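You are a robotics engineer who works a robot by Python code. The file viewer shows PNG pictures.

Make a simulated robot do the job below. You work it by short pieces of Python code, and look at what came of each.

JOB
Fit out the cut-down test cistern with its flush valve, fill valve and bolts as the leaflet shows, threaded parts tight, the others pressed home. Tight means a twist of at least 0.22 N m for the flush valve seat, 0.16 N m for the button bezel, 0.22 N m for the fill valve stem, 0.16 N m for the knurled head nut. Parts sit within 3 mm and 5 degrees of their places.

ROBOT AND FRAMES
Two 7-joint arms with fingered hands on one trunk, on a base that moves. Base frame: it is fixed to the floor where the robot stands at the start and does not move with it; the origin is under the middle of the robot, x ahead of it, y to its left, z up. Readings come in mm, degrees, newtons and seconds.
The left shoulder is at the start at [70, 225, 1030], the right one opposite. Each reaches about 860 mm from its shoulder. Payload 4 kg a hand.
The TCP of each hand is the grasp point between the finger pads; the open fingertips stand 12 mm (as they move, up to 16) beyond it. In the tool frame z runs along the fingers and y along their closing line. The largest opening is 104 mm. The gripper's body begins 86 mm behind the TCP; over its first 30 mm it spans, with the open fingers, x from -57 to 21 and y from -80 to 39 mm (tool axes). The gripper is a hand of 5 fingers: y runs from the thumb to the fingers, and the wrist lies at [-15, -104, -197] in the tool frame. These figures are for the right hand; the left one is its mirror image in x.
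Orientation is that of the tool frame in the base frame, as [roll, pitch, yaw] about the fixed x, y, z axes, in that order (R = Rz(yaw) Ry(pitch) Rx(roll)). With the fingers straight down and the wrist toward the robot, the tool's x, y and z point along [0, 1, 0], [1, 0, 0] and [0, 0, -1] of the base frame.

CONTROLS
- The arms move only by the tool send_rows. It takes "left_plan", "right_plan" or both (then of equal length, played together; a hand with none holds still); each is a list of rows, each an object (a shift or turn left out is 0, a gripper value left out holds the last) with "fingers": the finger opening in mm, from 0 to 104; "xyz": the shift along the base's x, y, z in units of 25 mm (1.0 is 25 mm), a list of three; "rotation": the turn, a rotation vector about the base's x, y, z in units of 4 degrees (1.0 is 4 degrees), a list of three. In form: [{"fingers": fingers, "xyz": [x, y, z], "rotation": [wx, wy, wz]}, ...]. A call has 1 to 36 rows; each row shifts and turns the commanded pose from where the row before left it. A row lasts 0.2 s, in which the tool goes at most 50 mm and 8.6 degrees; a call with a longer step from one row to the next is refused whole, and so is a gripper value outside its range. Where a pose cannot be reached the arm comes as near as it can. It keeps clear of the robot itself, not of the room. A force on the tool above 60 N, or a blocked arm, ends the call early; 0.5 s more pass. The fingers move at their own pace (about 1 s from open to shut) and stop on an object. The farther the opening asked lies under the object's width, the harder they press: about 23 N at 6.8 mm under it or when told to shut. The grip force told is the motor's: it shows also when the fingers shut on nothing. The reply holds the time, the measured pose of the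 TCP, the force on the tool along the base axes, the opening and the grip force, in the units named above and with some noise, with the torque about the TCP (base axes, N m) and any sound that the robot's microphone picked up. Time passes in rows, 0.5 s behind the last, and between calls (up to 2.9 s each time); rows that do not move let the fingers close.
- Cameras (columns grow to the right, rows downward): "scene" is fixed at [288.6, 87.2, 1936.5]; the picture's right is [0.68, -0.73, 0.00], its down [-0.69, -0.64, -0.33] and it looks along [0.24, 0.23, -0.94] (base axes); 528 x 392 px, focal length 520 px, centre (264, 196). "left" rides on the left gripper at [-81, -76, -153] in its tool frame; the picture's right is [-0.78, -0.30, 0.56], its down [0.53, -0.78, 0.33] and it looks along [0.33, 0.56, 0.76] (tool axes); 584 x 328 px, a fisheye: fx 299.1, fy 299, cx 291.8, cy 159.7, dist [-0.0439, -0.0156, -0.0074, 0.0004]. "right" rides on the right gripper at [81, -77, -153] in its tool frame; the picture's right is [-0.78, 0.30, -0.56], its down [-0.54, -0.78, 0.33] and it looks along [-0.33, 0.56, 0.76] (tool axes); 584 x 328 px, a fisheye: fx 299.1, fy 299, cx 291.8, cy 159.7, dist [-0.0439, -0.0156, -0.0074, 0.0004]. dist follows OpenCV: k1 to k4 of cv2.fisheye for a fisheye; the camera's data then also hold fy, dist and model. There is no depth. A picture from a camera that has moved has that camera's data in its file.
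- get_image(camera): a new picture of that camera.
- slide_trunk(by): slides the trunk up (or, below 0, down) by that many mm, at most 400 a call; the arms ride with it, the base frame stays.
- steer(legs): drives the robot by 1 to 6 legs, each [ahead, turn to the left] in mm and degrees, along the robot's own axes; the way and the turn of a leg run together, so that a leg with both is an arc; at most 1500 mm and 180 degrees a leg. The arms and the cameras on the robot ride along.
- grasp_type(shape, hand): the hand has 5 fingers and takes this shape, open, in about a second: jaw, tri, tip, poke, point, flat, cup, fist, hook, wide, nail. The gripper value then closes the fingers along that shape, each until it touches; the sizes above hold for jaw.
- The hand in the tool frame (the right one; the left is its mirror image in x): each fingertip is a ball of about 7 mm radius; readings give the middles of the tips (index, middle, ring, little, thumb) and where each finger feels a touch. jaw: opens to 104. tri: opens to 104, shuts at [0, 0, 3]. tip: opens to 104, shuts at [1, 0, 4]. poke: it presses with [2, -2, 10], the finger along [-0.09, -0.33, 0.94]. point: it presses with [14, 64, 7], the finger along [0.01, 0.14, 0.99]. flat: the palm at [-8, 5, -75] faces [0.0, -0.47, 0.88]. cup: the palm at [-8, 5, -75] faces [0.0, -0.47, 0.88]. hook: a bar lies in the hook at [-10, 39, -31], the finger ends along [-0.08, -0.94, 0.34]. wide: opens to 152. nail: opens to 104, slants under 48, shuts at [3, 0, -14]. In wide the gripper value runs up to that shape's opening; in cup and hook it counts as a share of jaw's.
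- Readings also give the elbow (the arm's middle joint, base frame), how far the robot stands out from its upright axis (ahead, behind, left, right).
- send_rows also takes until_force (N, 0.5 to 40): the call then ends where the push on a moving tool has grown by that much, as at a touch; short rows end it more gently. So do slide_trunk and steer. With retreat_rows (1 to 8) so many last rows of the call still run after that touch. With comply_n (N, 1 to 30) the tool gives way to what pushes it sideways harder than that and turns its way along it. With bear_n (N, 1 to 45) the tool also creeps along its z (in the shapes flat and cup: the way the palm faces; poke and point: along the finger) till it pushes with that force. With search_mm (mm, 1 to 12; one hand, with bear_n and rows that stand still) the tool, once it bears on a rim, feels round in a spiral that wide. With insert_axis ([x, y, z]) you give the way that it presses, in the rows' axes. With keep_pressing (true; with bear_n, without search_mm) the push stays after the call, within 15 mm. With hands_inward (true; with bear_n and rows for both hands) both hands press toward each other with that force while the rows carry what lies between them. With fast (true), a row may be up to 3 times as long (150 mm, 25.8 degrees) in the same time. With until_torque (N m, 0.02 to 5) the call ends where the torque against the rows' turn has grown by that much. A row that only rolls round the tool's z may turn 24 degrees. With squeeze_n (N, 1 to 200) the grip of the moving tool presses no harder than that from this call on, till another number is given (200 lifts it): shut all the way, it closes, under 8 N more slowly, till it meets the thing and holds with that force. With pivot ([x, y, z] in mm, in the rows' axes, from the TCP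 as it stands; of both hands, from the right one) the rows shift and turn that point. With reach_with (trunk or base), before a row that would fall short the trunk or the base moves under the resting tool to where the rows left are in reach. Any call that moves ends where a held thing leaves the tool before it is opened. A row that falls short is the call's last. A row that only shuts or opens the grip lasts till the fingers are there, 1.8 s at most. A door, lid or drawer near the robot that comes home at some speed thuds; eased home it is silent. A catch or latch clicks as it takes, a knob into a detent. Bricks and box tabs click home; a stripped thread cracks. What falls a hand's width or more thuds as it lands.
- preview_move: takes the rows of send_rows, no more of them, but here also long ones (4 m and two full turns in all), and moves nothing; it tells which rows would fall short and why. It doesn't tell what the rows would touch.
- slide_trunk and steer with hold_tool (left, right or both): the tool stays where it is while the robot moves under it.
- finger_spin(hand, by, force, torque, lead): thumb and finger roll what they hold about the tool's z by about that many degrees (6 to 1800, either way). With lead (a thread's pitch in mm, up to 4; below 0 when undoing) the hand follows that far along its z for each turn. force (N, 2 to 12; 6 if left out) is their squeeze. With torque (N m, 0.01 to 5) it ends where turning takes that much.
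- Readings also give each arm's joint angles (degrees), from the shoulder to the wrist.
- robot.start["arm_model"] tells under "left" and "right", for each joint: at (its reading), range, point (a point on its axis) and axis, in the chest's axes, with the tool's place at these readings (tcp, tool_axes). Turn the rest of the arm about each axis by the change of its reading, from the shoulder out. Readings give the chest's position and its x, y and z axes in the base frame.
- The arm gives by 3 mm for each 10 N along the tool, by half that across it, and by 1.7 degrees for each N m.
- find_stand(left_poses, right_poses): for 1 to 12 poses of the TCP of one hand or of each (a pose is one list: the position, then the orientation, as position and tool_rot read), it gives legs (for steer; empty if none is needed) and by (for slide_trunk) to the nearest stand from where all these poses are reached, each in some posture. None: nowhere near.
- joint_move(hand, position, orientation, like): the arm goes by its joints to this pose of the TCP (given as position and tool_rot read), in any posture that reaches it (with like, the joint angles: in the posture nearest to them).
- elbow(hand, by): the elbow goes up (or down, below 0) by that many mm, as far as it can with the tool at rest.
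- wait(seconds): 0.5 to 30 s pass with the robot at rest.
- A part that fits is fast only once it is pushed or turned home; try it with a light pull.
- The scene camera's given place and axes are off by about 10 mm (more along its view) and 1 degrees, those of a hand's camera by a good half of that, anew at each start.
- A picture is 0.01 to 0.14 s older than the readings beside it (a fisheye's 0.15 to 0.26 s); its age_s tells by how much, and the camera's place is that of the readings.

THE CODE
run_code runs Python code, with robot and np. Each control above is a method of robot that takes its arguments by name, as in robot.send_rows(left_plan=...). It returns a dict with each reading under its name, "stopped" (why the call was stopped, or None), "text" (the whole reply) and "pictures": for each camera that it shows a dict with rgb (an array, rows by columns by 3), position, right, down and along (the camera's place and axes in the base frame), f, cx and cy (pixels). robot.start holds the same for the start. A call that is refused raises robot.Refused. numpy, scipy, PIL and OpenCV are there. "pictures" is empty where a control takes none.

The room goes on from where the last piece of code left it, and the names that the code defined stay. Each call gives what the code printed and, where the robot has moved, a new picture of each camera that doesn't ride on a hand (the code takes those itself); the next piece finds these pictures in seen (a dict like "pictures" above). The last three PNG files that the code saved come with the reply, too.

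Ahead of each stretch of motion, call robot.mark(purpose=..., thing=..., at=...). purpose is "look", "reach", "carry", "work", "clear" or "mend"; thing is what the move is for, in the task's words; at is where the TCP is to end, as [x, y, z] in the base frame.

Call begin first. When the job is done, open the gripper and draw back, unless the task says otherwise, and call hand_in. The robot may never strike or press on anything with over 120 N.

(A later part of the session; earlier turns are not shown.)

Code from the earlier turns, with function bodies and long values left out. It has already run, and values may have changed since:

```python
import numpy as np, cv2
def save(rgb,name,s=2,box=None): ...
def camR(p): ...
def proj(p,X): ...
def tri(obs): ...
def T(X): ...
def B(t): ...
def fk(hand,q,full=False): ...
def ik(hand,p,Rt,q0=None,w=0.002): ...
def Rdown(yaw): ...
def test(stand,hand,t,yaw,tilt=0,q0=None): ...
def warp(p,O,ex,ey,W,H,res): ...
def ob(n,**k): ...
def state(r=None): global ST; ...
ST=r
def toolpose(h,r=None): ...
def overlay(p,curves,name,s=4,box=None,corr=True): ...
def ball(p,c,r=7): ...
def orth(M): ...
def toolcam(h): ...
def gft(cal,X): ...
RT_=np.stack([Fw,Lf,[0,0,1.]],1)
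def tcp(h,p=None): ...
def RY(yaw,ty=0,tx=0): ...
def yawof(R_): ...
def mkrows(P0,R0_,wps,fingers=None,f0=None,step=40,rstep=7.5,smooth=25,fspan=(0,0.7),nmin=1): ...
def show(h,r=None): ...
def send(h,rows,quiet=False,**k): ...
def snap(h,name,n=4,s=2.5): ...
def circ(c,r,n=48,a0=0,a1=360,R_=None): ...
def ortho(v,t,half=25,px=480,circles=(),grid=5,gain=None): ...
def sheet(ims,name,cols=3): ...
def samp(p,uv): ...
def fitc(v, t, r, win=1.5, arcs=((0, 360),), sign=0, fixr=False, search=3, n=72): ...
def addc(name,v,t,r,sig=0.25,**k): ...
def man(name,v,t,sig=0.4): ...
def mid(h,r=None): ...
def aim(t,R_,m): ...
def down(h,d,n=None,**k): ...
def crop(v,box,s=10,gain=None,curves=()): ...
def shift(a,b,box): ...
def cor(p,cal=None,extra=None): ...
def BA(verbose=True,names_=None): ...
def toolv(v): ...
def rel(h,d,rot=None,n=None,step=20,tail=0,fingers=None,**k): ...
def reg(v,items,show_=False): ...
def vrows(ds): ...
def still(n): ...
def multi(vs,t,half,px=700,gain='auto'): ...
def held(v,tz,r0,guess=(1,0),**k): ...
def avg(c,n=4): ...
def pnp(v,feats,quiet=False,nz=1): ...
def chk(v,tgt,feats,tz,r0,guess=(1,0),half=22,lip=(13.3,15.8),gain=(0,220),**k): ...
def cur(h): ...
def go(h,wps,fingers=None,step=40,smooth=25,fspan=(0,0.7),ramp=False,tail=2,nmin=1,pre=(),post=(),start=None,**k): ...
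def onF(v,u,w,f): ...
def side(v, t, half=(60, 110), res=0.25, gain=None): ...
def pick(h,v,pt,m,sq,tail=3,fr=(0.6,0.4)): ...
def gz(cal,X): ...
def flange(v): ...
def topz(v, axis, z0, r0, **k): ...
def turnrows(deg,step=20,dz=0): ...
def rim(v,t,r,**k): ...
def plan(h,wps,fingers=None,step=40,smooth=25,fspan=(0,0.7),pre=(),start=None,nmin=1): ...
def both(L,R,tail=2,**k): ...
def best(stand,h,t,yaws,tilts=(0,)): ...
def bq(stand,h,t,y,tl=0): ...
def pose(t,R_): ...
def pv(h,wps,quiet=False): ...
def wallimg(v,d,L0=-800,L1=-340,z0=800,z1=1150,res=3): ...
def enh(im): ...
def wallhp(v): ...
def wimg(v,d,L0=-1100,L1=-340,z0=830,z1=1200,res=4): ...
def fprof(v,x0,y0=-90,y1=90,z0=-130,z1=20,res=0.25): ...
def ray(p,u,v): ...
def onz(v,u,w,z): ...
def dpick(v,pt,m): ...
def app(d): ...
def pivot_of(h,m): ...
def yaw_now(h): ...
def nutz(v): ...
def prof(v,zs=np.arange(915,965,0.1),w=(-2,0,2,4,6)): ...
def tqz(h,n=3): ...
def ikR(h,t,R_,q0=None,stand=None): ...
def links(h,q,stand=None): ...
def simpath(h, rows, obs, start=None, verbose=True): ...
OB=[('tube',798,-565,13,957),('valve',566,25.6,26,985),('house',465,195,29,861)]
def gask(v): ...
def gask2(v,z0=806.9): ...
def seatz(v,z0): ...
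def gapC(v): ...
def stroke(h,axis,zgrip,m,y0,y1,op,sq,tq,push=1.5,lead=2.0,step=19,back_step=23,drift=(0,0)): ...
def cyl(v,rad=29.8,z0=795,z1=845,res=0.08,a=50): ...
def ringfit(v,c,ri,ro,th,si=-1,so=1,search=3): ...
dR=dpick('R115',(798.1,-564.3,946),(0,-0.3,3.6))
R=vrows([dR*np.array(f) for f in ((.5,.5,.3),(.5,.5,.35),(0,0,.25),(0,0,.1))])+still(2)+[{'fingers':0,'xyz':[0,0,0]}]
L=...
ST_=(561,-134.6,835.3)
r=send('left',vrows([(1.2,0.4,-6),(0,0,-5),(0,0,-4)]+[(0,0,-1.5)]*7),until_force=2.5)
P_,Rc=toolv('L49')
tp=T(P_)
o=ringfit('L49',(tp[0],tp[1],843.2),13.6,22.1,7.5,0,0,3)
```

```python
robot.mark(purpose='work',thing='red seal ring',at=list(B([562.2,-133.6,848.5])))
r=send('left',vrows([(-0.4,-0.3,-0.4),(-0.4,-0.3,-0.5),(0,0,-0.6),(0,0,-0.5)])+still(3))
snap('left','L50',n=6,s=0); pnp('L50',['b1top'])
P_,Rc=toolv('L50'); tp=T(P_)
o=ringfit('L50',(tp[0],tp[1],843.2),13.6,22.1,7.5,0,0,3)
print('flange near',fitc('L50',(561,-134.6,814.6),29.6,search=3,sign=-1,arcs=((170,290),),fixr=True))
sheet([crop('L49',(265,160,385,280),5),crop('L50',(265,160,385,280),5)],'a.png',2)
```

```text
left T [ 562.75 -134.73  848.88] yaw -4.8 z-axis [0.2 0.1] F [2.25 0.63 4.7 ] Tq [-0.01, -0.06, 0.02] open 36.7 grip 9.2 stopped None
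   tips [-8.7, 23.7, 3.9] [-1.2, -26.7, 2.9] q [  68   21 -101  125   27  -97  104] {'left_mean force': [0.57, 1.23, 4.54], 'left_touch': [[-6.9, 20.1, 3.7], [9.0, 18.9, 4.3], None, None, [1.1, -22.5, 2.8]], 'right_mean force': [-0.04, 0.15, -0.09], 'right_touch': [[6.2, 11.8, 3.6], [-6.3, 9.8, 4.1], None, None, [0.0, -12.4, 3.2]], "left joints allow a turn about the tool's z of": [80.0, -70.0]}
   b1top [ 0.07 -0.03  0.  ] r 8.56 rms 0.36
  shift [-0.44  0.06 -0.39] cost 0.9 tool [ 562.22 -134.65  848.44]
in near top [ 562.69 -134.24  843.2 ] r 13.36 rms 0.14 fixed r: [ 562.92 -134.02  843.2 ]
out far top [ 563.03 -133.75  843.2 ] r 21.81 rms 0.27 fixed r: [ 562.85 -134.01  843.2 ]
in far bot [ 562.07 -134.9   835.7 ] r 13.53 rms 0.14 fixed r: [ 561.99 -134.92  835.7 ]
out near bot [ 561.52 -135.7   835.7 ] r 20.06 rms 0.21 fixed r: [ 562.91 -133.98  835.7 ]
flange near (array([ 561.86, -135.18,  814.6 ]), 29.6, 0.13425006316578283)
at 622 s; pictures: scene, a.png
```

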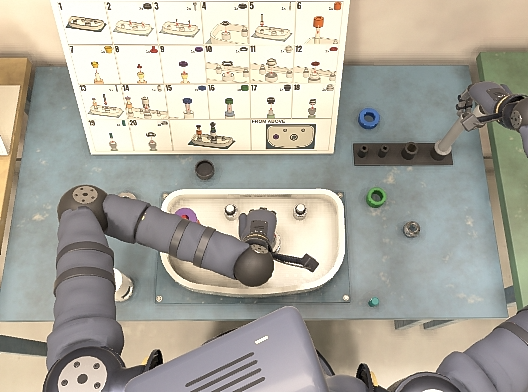

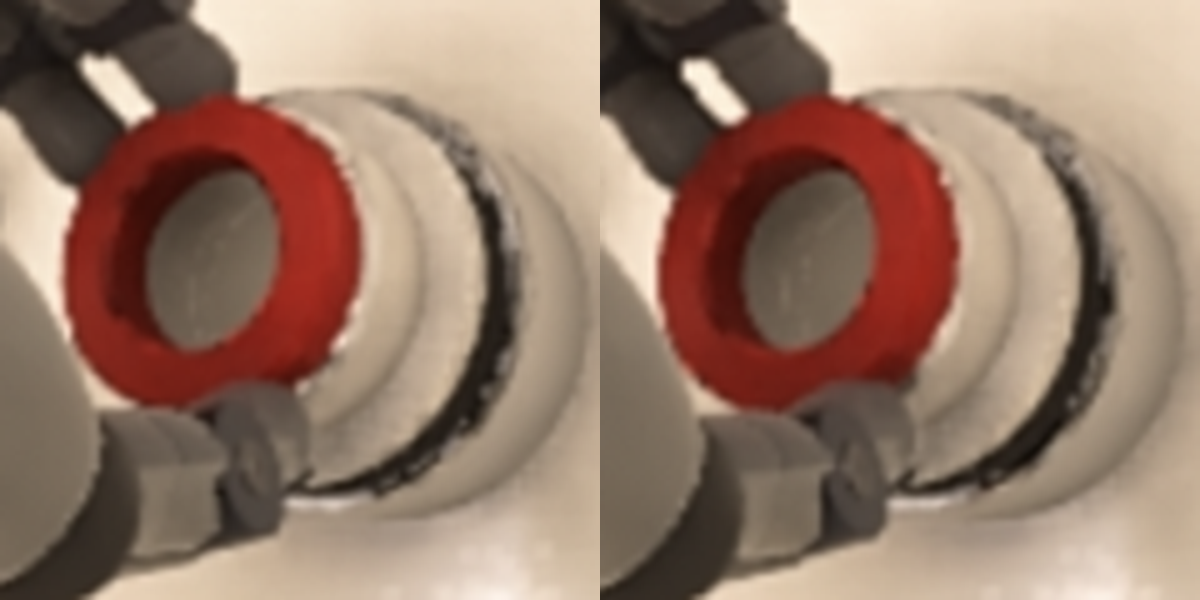

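```python
robot.mark(purpose='clear',thing='red seal ring',at=list(B([562.5,-134,885])))
r=send('left',[{'xyz':[0,0,2.0/25]},{'fingers':54},{'xyz':[0,0,0]}]+vrows([(0,0,12),(0,0,22)])+still(3))
snap('left','L51',n=10,s=0); pnp('L51',['b1top'])
o=ringfit('L51',(561.5,-134.6,843.2),13.6,22.1,7.5,0,0,3)
print('flange near',fitc('L51',(561,-134.6,814.6),29.6,search=3,sign=-1,arcs=((170,290),),fixr=True))
sheet([ortho('L51',ST_,35,720,circles=[(*ST_,23.4),(561,-134.6,814.6,29.6)]),crop('L51',(295,180,385,270),8)],'a.png',2)
```

```text
left T [ 561.79 -133.78  883.27] yaw -4.8 z-axis [-0.1  0.2] F [ 0.01 -0.28 -0.1 ] Tq [-0.01, 0.01, -0.03] open 53.2 grip 0.1 stopped None
   tips [-8.5, 33.8, 3.8] [0.6, -35.0, 2.9] q [  71   21  -96  128   32 -101  103] {'left_mean force': [-0.33, 0.21, 0.21], 'right_mean force': [-0.12, -0.11, 0.03], 'right_touch': [[6.0, 12.8, 3.5], [-5.6, 10.4, 4.0], None, None, [-0.6, -11.7, 3.1]], "left joints allow a turn about the tool's z of": [80.0, -70.0]}
   b1top [0.03 0.07 0.  ] r 8.31 rms 0.39
  shift [-0.27 -0.67 -0.18] cost 1.6 tool [ 561.5  -134.58  883.02]
in near top [ 562.49 -133.88  843.2 ] r 13.76 rms 0.15 fixed r: [ 562.33 -133.99  843.2 ]
out far top [ 562.33 -134.13  843.2 ] r 22.01 rms 0.17 fixed r: [ 562.26 -134.22  843.2 ]
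in far bot [ 561.64 -134.74  835.7 ] r 13.48 rms 0.13 fixed r: [ 561.52 -134.84  835.7 ]
out near bot [ 562.53 -133.88  835.7 ] r 22.23 rms 0.21 fixed r: [ 562.44 -134.    835.7 ]
flange near (array([ 562.04, -135.08,  814.6 ]), 29.6, 0.1661363333668062)
at 624 s; pictures: scene, a.png
```

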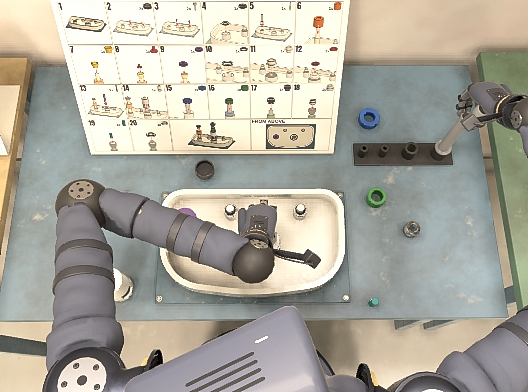

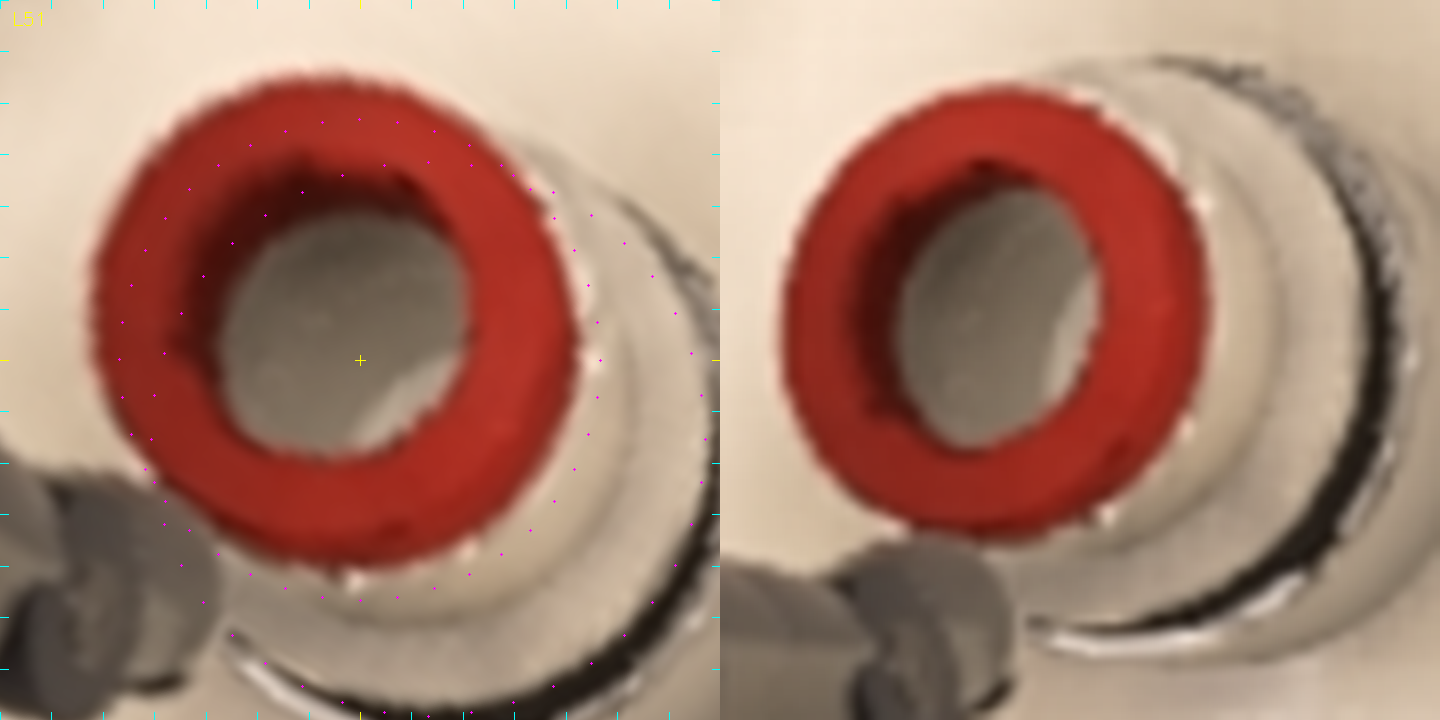

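```python
for y in (-30,-45,-60):
    for ty in (-22,):
        print(y,ikR('left',(465,195,852),RY(y,ty),[0,60,0,120,70,-60,0]),ikR('left',(465,195,890),RY(y,ty),[0,60,0,120,70,-60,0]))
for z in (1120,1020,915):
    for y in (-5,-25,-45): 
        q,e=ikR('left',(561,-134.6,z),RY(y,-22)); Lk=links('left',q)
        fd=min(np.hypot(max(np.hypot(X[0]-566,X[1]-25.6)-25,0),max(X[2]-980,0))-50 for X in [Lk[3]+(Lk[5]-Lk[3])*a for a in np.linspace(0,1,12)])
        print(z,y,q,e,'fore clr %.0f'%fd)
for y in (25,45,60): print('R',y,ikR('right',(561,-134.6,1050),RY(y)),ikR('right',(561,-134.6,993),RY(y)))
print(np.round([T(np.array(ST['robot x, y, heading'][:2]+[0])),T(np.array(ST['chest position']))]))
```

```text
-30 ([2, 110, -59, 128, 13, 12, 78], 0.0) ([62, 112, -98, 131, 120, -27, -32], 0.0)
-45 ([55, 102, -95, 123, 130, -33, -52], 0.0) ([62, 107, -95, 126, 127, -39, -45], 0.0)
-60 ([45, 98, -82, 118, 131, -44, -61], 0.0) ([55, 101, -85, 121, 129, -49, -55], 0.0)
1120 -5 [112, 36, -87, 136, 73, -77, 112] 0.0 fore clr 271
1120 -25 [102, 42, -79, 132, 79, -68, 82] 0.0 fore clr 257
1120 -45 [93, 43, -72, 125, 92, -64, 52] 0.0 fore clr 241
1020 -5 [91, 36, -90, 140, 50, -81, 114] 0.0 fore clr 172
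1020 -25 [82, 43, -80, 136, 58, -68, 83] 0.0 fore clr 164
1020 -45 [76, 44, -74, 129, 75, -61, 51] 0.0 fore clr 152
915 -5 [57, 36, -81, 137, 24, -84, 100] 0.0 fore clr 72
915 -25 [54, 42, -74, 133, 38, -67, 74] 0.0 fore clr 63
915 -45 [55, 43, -70, 125, 59, -58, 44] 0.0 fore clr 59
R 25 ([107, 28, -93, 132, 67, -75, 81], 0.0) ([96, 28, -96, 133, 55, -77, 83], 0.0)
R 45 ([97, 34, -85, 130, 72, -69, 53], 0.0) ([87, 34, -87, 131, 60, -69, 53], 0.0)
R 60 ([92, 36, -80, 127, 80, -65, 31], 0.0) ([81, 36, -81, 128, 69, -64, 30], 0.0)
[[ 168. -115.    0.]
 [ 168. -115. 1190.]]
at 624 s; pictures: none, as the robot has not moved
```

```python
robot.mark(purpose='carry',thing='overflow tube',at=list(B([561.5,-134.3,1056])))
RH=RY(-45,-22); hov=aim((465,195,886),RH,(0,-1.2,3.6))
L=plan('left',[((562,-125,990),RY(-8,-4)),((550,-10,1040),RY(-22,-12)),((495,140,1010),RY(-40,-20)),((hov[0],hov[1]-3,935),RH),(hov,RH)],fingers=76,smooth=45,step=36)
R=plan('right',[((798.2,-565.5,1015),9),((780,-520,1060),14),((610,-210,1062),44),((561.5,-134.3,1056),50)],smooth=40,step=30,pre=vrows([(0,0,8),(0,0,14)]),start=(cur('right')[0]+[0,0,22],cur('right')[1]))
print(len(L),len(R)); simpath('left',L,OB[1:]); print(robot.preview_move(left_plan=L)['text'][:100]); print(robot.preview_move(right_plan=R)['text'][:100])
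r=both(L,R,tail=3); print('elbow',T(np.array(r['left_elbow'])))
snap('left','L52',n=6); snap('right','R117',n=6)
```

```text
16 22
{('ik', 'err'): -10}
left hand would fall short: row 6, 7, 8, 9, 10, 11, 12, 13, 14, 15 (row 6: joint 4 at its end (1 is 
every row is in reach
right fingertips at the last pose, as now bent (base frame): [[491.0, 304.0, 1
left T [ 557.08  -61.27 1019.34] yaw -15.9 z-axis [-2.7 -8.3] F [-0.49 -0.23 -0.1 ] Tq [-0.03, -0.03, 0.01] open 75.8 grip 0.1 stopped None
   tips [-9.6, 44.5, 4.1] [0.3, -45.7, 2.7] q [ 80  46 -74 144  57 -88  85] {'left hand out of reach, approached as far as the arm can': 'row 6 (row 6: joint 4 at its end (1 is at the shoulder); short by 21.0 mm and 3.0 degrees)', 'right_touch': [[6.8, 11.8, 5.2], [-5.8, 10.4, 3.4], None, None, [-1.1, -12.0, 3.6]], "left joints allow a turn about the tool's z of": [250.0, -80.0], "right joints allow a turn about the tool's z of": [150.0, -70.0]}
right T [ 779.23 -519.77 1052.68] yaw 13.5 z-axis [-0.   0.1] F [ 0.05  0.78 -1.  ] Tq [0.02, -0.02, 0.01] open 17.4 grip 9.0 stopped None
   tips [8.0, 16.3, 4.0] [0.0, -16.8, 2.8] q [ 93  60 -83  82  88 -62   4] {'left hand out of reach, approached as far as the arm can': 'row 6 (row 6: joint 4 at its end (1 is at the shoulder); short by 21.0 mm and 3.0 degrees)', 'right_touch': [[6.8, 11.8, 5.2], [-5.8, 10.4, 3.4], None, None, [-1.1, -12.0, 3.6]], "left joints allow a turn about the tool's z of": [250.0, -80.0], "right joints allow a turn about the tool's z of": [150.0, -70.0]}
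elbow [ 506.29  313.29 1155.1 ]
at 626 s; pictures: scene, left.png, right.png
```

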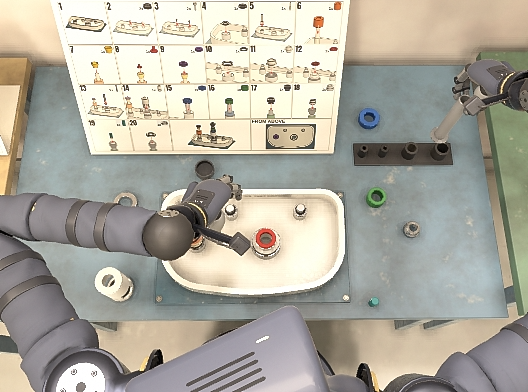

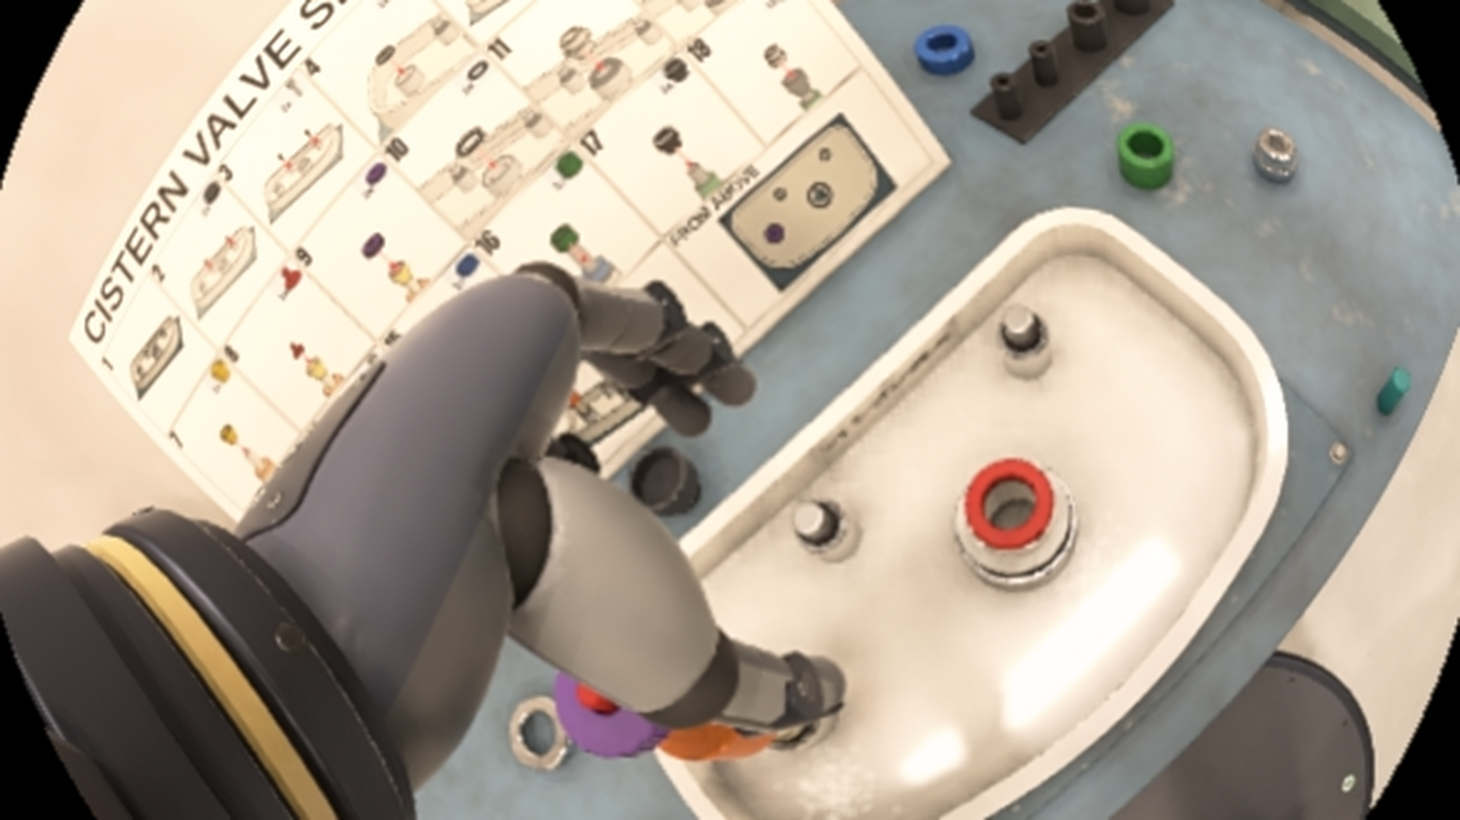

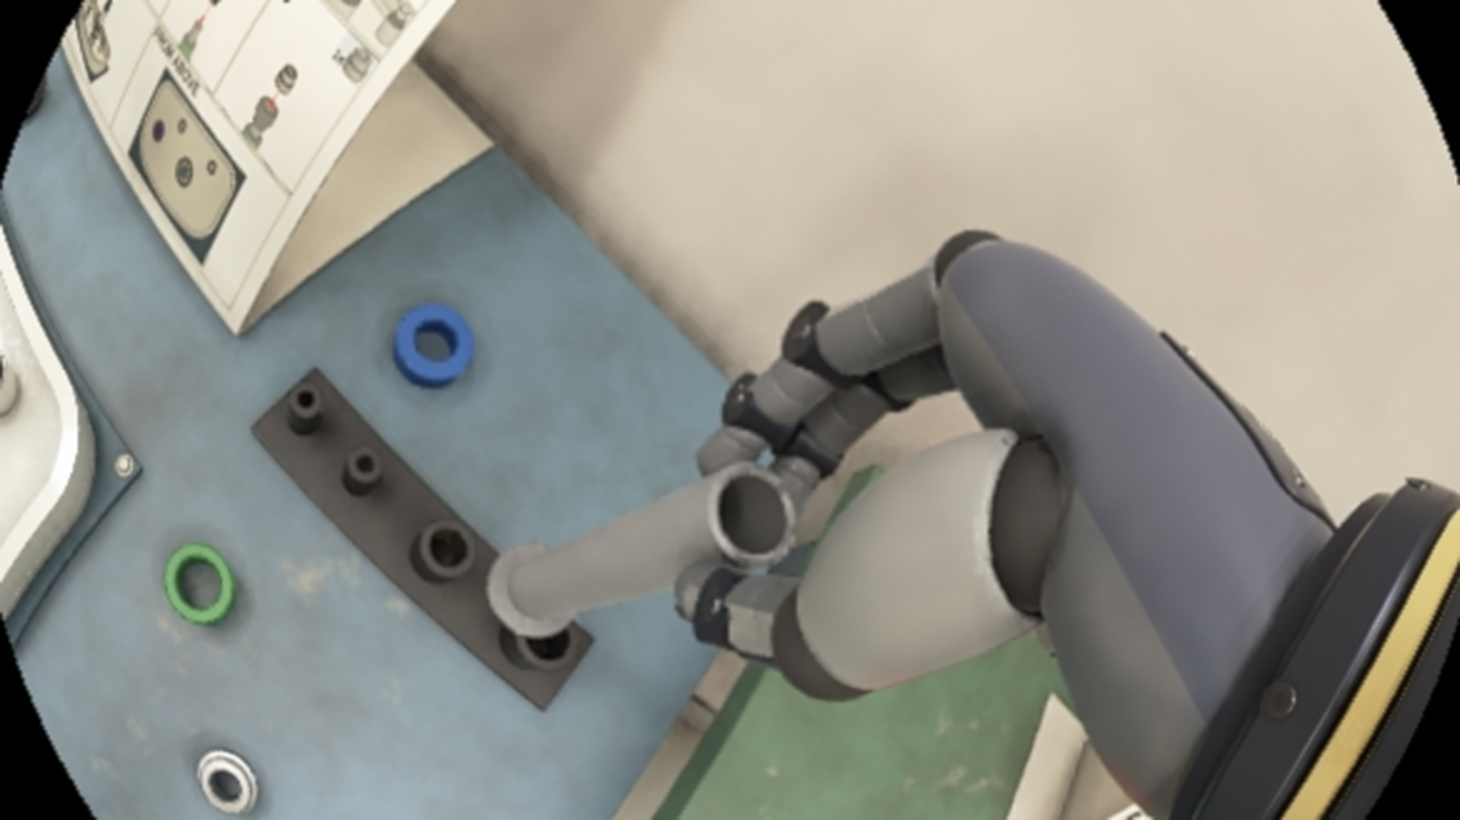

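```python
pnp('L52',['b1top','b2top','green'])
o=ringfit('L52',(561.5,-134.6,843.4),13.6,22.1,7.5,0,0,3)
sheet([ortho('L52',(561,-134.6,843.4),45,600,circles=[(561,-134.6,843.4,22.1),(561,-134.6,820,29.6),(561,-134.6,808.4,33)]),side('S5',(779,-520,900),(45,45),0.15)],'a.png',2)
def okp(h,rows):
    t=robot.preview_move(**{h+'_plan':rows})['text']; ok=t.startswith('every row')
    if not ok: print(h,t[:300])
    import re; tips=np.array(eval(t[t.rindex('[['):t.rindex(']]')+2])); print(h,'ok' if ok else 'SHORT','end mid tips',T((tips[0]+tips[1])/4+tips[4]/2))
    return ok
L=plan('left',[((610,-10,1042),RY(-22,-8)),((615,130,1030),RY(-35,-12)),((540,215,950),RY(-45,-20)),((hov[0]+8,hov[1]+4,912),RH),(hov,RH)],fingers=76,smooth=45,step=36)
print(okp('left',L),hov); simpath('left',L,OB[1:])
```

```text
b1top [-0.89  0.51  0.  ] r 7.97 rms 0.30
   b2top [ 0.47 -0.42  0.  ] r 8.35 rms 0.35
   green [ 0.67 -0.33  0.  ] r 21.82 rms 0.48
  shift [-0.19  0.5   0.42] cost 13.3 tool [ 556.82  -60.6  1019.75]
in near top [ 561.4  -134.63  843.4 ] r 13.49 rms 0.42 fixed r: [ 561.52 -134.72  843.4 ]
out far top [ 561.86 -134.98  843.4 ] r 22.24 rms 0.24 fixed r: [ 562.01 -135.08  843.4 ]
in far bot [ 563.08 -135.73  835.9 ] r 15.02 rms 0.16 fixed r: [ 564.43 -136.64  835.9 ]
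out near bot [ 562.98 -135.38  835.9 ] r 22.76 rms 0.24 fixed r: [ 562.24 -135.16  835.9 ]
left ok end mid tips [464.4  196.01 885.5 ]
True [466.8  195.11 889.34]
{('ik', 'err'): 0}
at 626 s; pictures: scene, a.png
```

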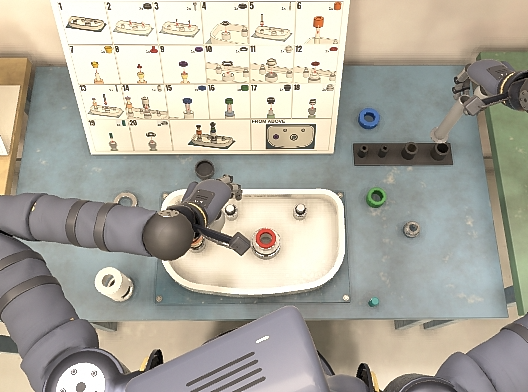

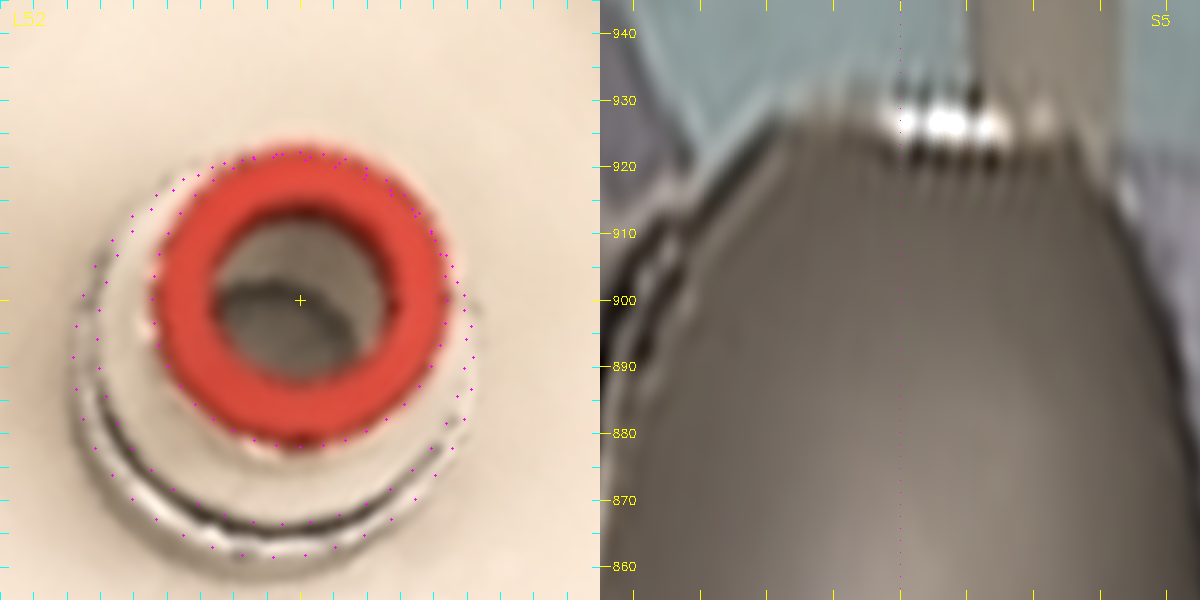

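```python
R=plan('right',[((610,-210,1056),44),((561.5,-134.3,1050),50)],smooth=40,step=28)
if okp('left',L) and okp('right',R):
    r=both(L,R,tail=3); print('elbow',T(np.array(r['left_elbow'])))
    snap('left','L53',n=8); snap('right','R118',n=6)
```

```text
left ok end mid tips [464.4  196.01 885.5 ]
right ok end mid tips [ 561.6  -137.11 1046.5 ]
left T [466.41 195.66 889.36] yaw -44.9 z-axis [-15.  -15.2] F [ 0.06  0.21 -0.6 ] Tq [0.06, 0.03, 0.0] open 75.8 grip 0.0 stopped None
   tips [-9.6, 44.5, 4.1] [0.3, -45.7, 2.7] q [ 60 107 -93 126 127 -38 -46] {'left_mean force': [0.26, -0.02, -0.02], 'right_mean force': [0.03, 0.27, -0.3], 'right_touch': [[6.3, 12.3, 4.1], [-5.1, 9.4, 3.2], None, None, [-0.6, -11.7, 2.9]], "left joints allow a turn about the tool's z of": [170.0, -20.0], "right joints allow a turn about the tool's z of": [150.0, -210.0]}
right T [ 560.98 -136.41 1049.97] yaw 50.1 z-axis [0.2 0.4] F [-0.22  0.21 -1.  ] Tq [-0.03, 0.03, 0.02] open 17.3 grip 8.2 stopped None
   tips [8.0, 16.3, 4.0] [0.0, -16.8, 2.8] q [ 98  36 -85 129  75 -65  45] {'left_mean force': [0.26, -0.02, -0.02], 'right_mean force': [0.03, 0.27, -0.3], 'right_touch': [[6.3, 12.3, 4.1], [-5.1, 9.4, 3.2], None, None, [-0.6, -11.7, 2.9]], "left joints allow a turn about the tool's z of": [170.0, -20.0], "right joints allow a turn about the tool's z of": [150.0, -210.0]}
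elbow [ 205.56  433.21 1223.7 ]
at 631 s; pictures: scene, left.png, right.png
```

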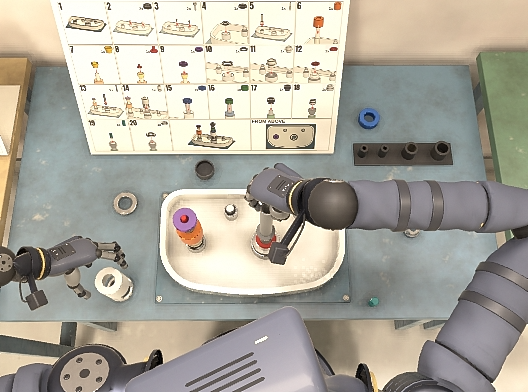

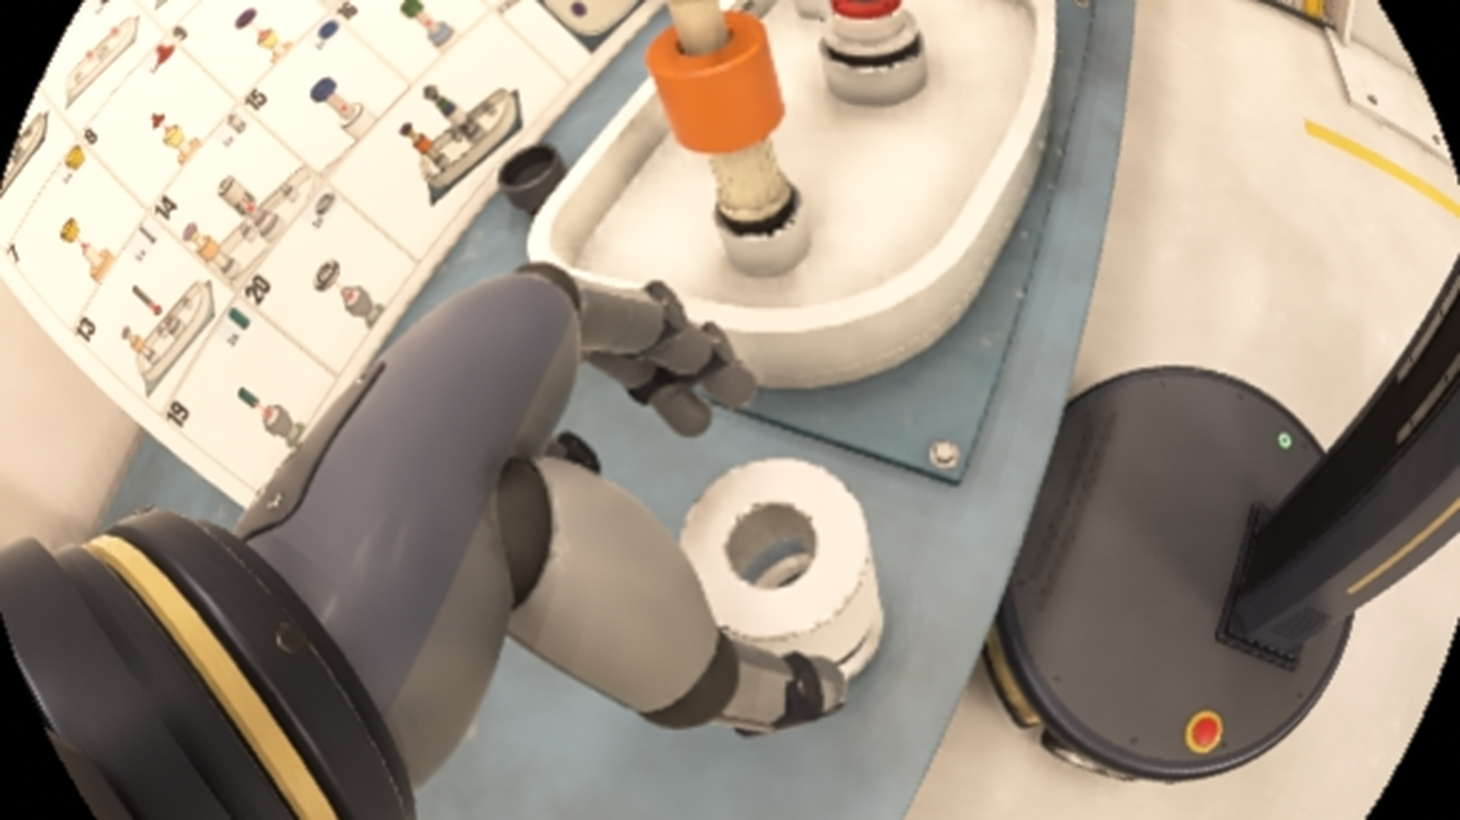

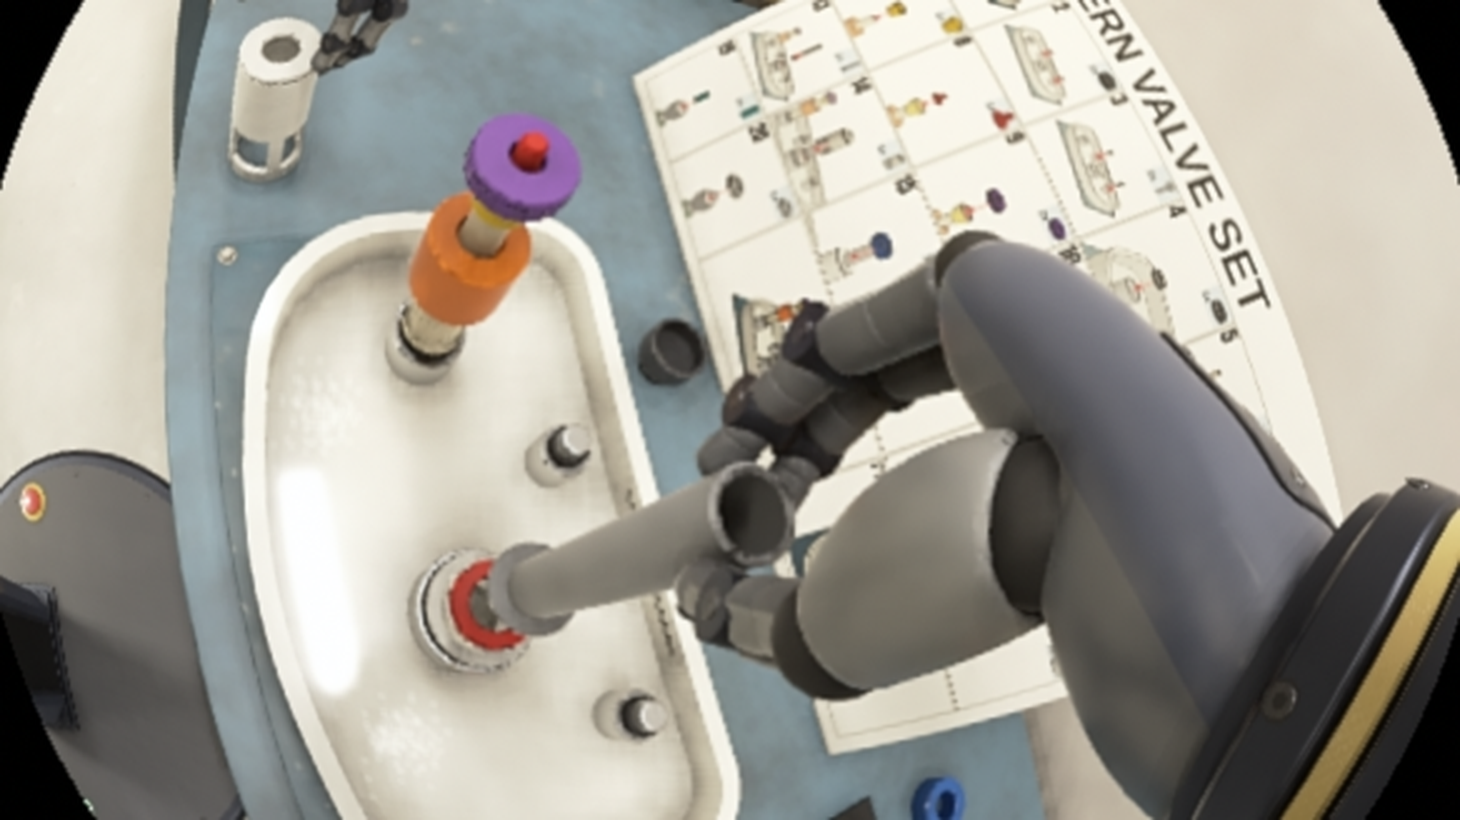

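```python
snap('scene','S6',n=8,s=0)
pnp('R118',['b1top','b2top','house'])
for v in ('R116','R117','R118'):
    P_,Rc=toolv(v); tp=T(P_); y=yawof(Rc)
    t1,r1,e=fitc(v,(tp[0],tp[1],tp[2]+7.8),9.8,search=3,sign=1)
    t2,r2,e2=fitc(v,(tp[0],tp[1],tp[2]-149.6),20.0,search=5,sign=0,arcs=((y+40,y+100),(y+170,y+230)),fixr=True)
    print(v,tp,'top',t1,Rc.T@(B(t1)-P_),'flange',t2,Rc.T@(B(t2)-P_),e2)
o=fitc('R118',(561.7,-134.6,844),22.1,search=2,arcs=((110,280),),fixr=True); print('ring',o)
print('ring in',fitc('R118',(561.7,-134.6,844),13.6,search=2,arcs=((110,270),),fixr=True))
sheet([ortho('R118',t2,35,560,circles=[(*t2,20)],gain=(40,220)),ortho('R118',(561.7,-134.6,844),35,560,circles=[(561.7,-134.6,844,22.1),(561.7,-134.6,844,13.6)],gain=(40,220)),side('S6',(561.7,-134.6,875),(35,70),0.25)],'a.png',3) if False else None
a=ortho('R118',t2,35,560,circles=[(*t2,20)],gain=(40,220)); b=ortho('R118',(561.7,-134.6,844),35,560,circles=[(561.7,-134.6,844,22.1),(561.7,-134.6,844,13.6)],gain=(40,220)); c=crop('S6',(245,205,287,261),10)
sheet([np.hstack([a,b,c])],'a.png',1)
```

```text
b1top [-0.24  0.33  0.  ] r 7.84 rms 0.41
   b2top [-0.08 -0.76  0.  ] r 8.16 rms 0.41
   house [0.24 0.58 0.  ] r 12.84 rms 0.40
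  shift [-0.15  0.73  0.28] cost 12.2 tool [ 560.91 -135.41 1050.33]
R116 [ 798.24 -565.96  949.65] top [ 798.52 -564.68  957.45] [ 1.22  0.44 -7.8 ] flange [ 796.8  -564.84  800.05] [  1.24  -0.66 149.6 ] 0.16467783133049385
R117 [ 779.23 -519.77 1052.68] top [ 779.1  -519.02 1060.48] [ 0.78  0.06 -7.8 ] flange [ 779.97 -519.66  903.08] [ -0.3    0.72 149.6 ] 0.21423857579551558
R118 [ 560.91 -135.41 1050.33] top [ 560.37 -134.85 1058.13] [ 0.79  0.14 -7.8 ] flange [ 562.55 -133.67  900.73] [ -0.3    1.34 149.61] 0.31719367352728634
ring (array([ 560.34, -135.22,  844.  ]), 22.1, 0.34347476544641625)
ring in (array([ 562.09, -134.77,  844.  ]), 13.6, 0.5750346961004534)
at 631 s; pictures: a.png
```

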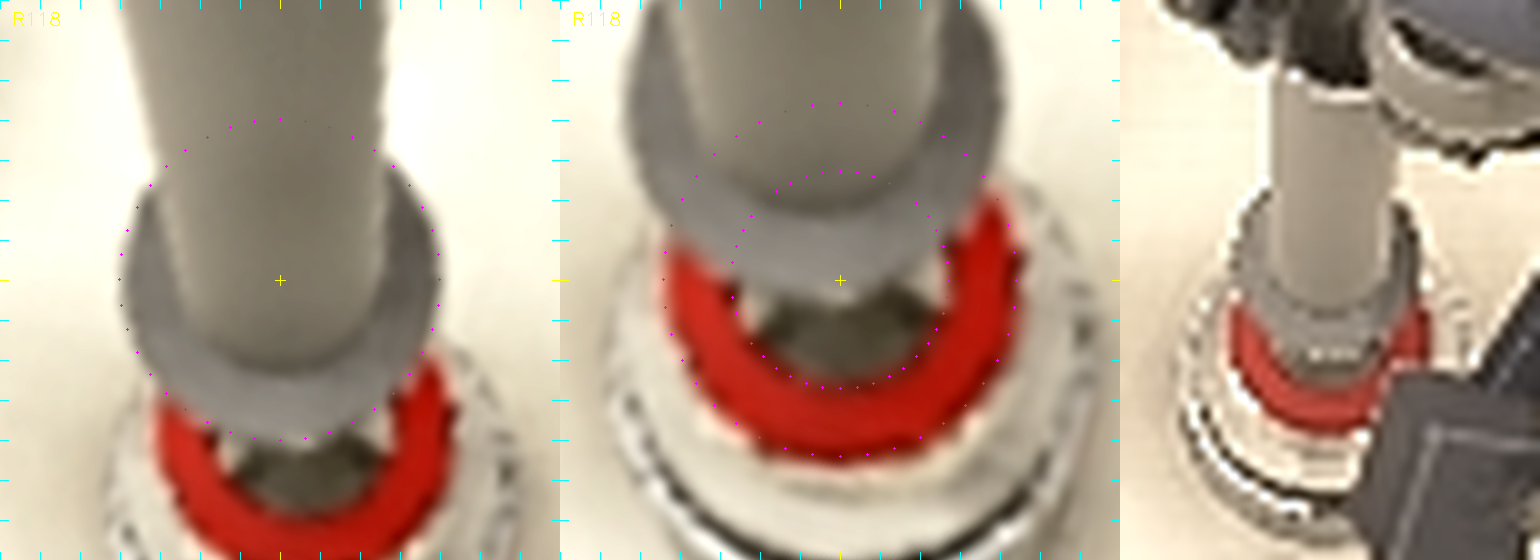

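```python
robot.mark(purpose='carry',thing='overflow tube',at=list(B([562.6,-135.8,993])))
rows=vrows([(1.0,0,-8),(0.75,0.05,-8),(0,0,-5)])
for r_ in rows[:2]: r_['rotation']=(RT_@np.array([-0.44,0.8,0])/2/4).tolist()
r=send('right',rows+still(3))
def tubem(v):
    pnp(v,['b1top','b2top'],True)
    P_,Rc=toolv(v); tp=T(P_); y=yawof(Rc)
    t1,r1,e=fitc(v,(tp[0],tp[1],tp[2]+7.8),9.8,search=3,sign=1)
    t2,r2,e2=fitc(v,(tp[0],tp[1],tp[2]-149.6),20.0,search=4,sign=0,arcs=((y+40,y+100),(y+170,y+230)),fixr=True)
    print('top',t1,'flange',t2,e2)
    print('ring out',fitc(v,(561.7,-134.6,836.6),22.1,search=2,arcs=((y+60,y+210),),fixr=True))
    a=ortho(v,t2,35,560,circles=[(*t2,20)],gain=(40,220)); b=ortho(v,(561.7,-134.6,844),35,560,circles=[(561.7,-134.6,836.6,22.1),(561.7,-134.6,844,13.6)],gain=(40,220))
    sheet([a,b],'a.png',2); return t1,t2
snap('right','R119',n=6,s=0); t1,t2=tubem('R119')
```

```text
right T [ 563.65 -135.48 1028.95] yaw 50.2 z-axis [-0.7 -0.2] F [ 0.11  1.13 -0.5 ] Tq [0.01, -0.01, 0.0] open 17.3 grip 9.4 stopped None
   tips [8.0, 16.3, 4.0] [0.0, -16.8, 2.8] q [ 95  35 -87 129  72 -64  45] {'left_mean force': [-0.02, 0.03, 0.15], 'right_mean force': [-0.18, 0.06, -0.41], 'right_touch': [[6.2, 12.1, 3.9], [-5.5, 10.0, 3.6], None, None, [-0.1, -10.5, 2.7]], "right joints allow a turn about the tool's z of": [150.0, -210.0]}
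  shift [-0.3   0.05  0.4 ] cost 2.3 tool [ 563.32 -135.39 1029.34]
top [ 562.9  -134.82 1037.14] flange [ 561.37 -134.82  879.74] 0.35213890351182897
ring out (array([ 562.2 , -134.95,  836.6 ]), 22.1, 0.25097415504620674)
at 633 s; pictures: scene, a.png
```

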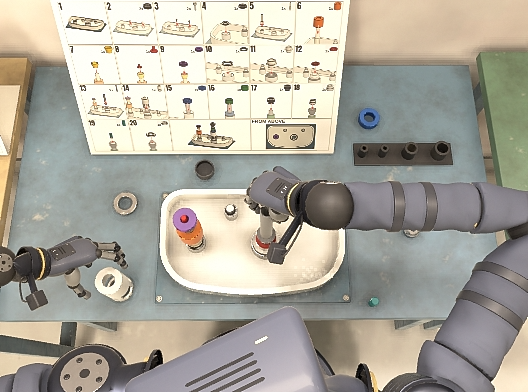

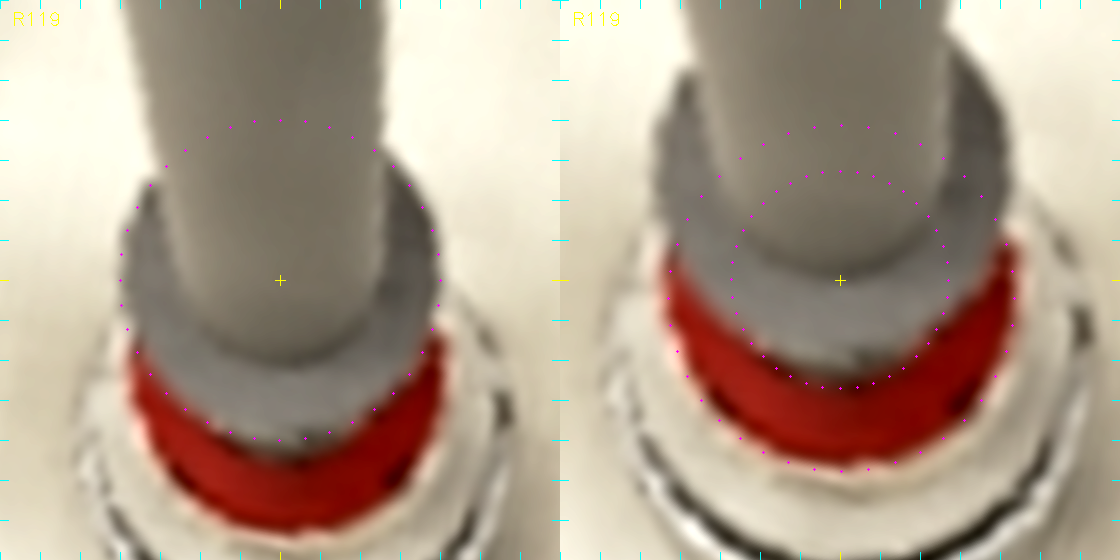

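```python
r=send('right',vrows([(0.5,-0.1,-3)]+[(0,0,-3)]*13),until_force=2.5)
state(robot.wait(seconds=0.5)); show('right')
snap('right','R120',n=6,s=0); t1,t2=tubem('R120')
snap('left','L54',n=6,s=0); sheet([side('L54',(561.7,-134.6,830),(50,40),0.16)],'b.png',1)
```

```text
right T [ 564.06 -134.44  996.72] yaw 50.2 z-axis [-0.7 -0.2] F [ 0.44 -0.41  0.9 ] Tq [-0.01, -0.0, 0.0] open 17.4 grip 8.7 stopped stopped in row 12 (right hand): the force on the tool changed by as much as was asked; the commanded pose now lies on the row's line, as far along as the tool got
   tips [8.0, 16.3, 4.0] [0.0, -16.8, 2.8] q [ 91  35 -90 129  66 -63  46] {'right_touch': [[5.7, 12.0, 3.9], [-6.1, 9.7, 3.9], None, None, [-0.5, -12.1, 3.7]], "right joints allow a turn about the tool's z of": [150.0, -210.0], 'stopped in row 12 (right hand)': "the force on the tool changed by as much as was asked; the commanded pose now lies on the row's line, as far along as the tool got"}
right T [ 564.07 -134.33  996.77] yaw 50.2 z-axis [-0.7 -0.2] F [0.63 0.09 0.9 ] Tq [-0.01, -0.01, 0.01] open 17.4 grip 9.2 stopped None
   tips [8.0, 16.3, 4.0] [0.0, -16.8, 2.8] q [ 91  35 -90 129  66 -63  46] {'left_mean force': [0.1, 0.17, 0.23], 'right_mean force': [0.26, -0.21, 0.73], 'right_touch': [[6.4, 11.5, 3.5], [-5.9, 10.9, 3.5], None, None, [-0.8, -11.1, 3.2]]}
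  shift [-0.11 -0.04  0.58] cost 4.0 tool [ 563.99 -134.36  997.37]
top [ 564.24 -133.55 1005.17] flange [ 559.72 -136.64  847.77] 0.33500315585171275
ring out (array([ 562.08, -134.27,  836.6 ]), 22.1, 0.33777427239981367)
at 636 s; pictures: scene, a.png, b.png
```

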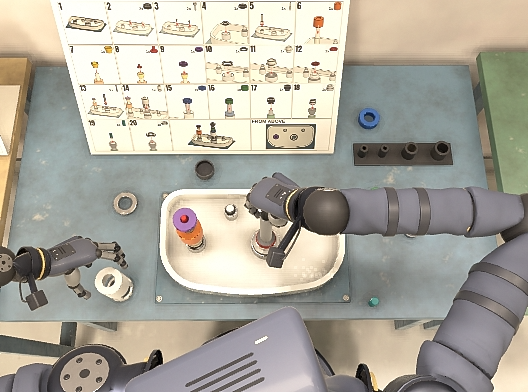

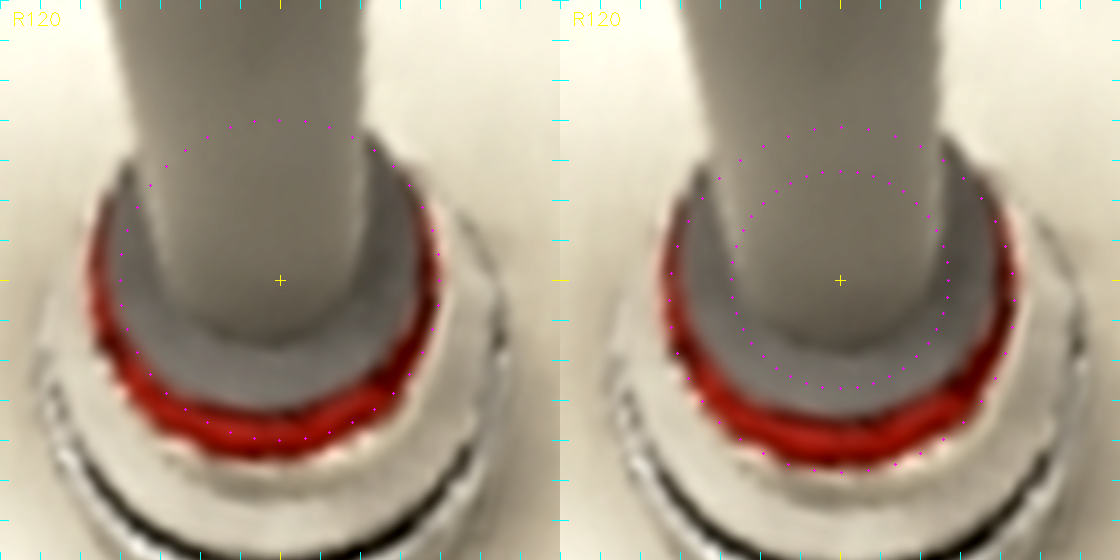

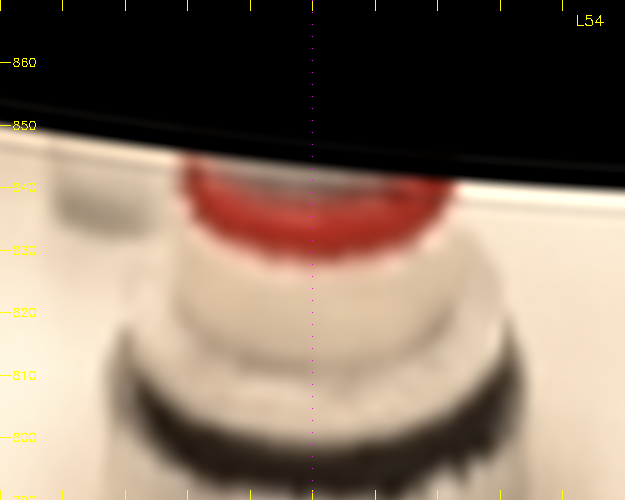

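```python
robot.mark(purpose='work',thing='overflow tube',at=list(B([562,-135,995])))
r=send('right',vrows([(-1,-0.4,-0.8),(-1,-0.4,-1),(0,0,-1.2),(0,0,-1.2),(0,0,-1)])+still(3))
snap('right','R121',n=6,s=0); t1,t2=tubem('R121')
snap('left','L55',n=6,s=0); sheet([side('L54',(561.7,-134.6,830),(50,40),0.16),side('L55',(561.7,-134.6,830),(50,40),0.16)],'b.png',2)
```

```text
right T [ 560.02 -135.23  996.06] yaw 50.1 z-axis [-0.5  0.1] F [0.56 0.3  8.7 ] Tq [0.04, -0.01, -0.01] open 18.0 grip 9.2 stopped None
   tips [8.0, 16.3, 4.0] [-0.5, -16.1, 2.9] q [ 91  36 -90 130  66 -63  47] {'left_mean force': [-0.2, -0.09, -0.15], 'right_mean force': [0.84, 0.72, 7.79], 'right_touch': [[6.3, 11.9, 4.7], [-6.0, 11.1, 4.2], None, None, [-0.9, -11.2, 3.0]], "right joints allow a turn about the tool's z of": [120.0, -210.0]}
  shift [ 1.06 -0.1   0.74] cost 7.3 tool [ 561.35 -135.33  996.99]
top [ 562.52 -134.21 1004.79] flange [ 555.41 -135.08  847.39] 0.5746904260098272
ring out (array([ 561.39, -134.38,  836.6 ]), 22.1, 0.30165114073501703)
at 638 s; pictures: scene, a.png, b.png
```

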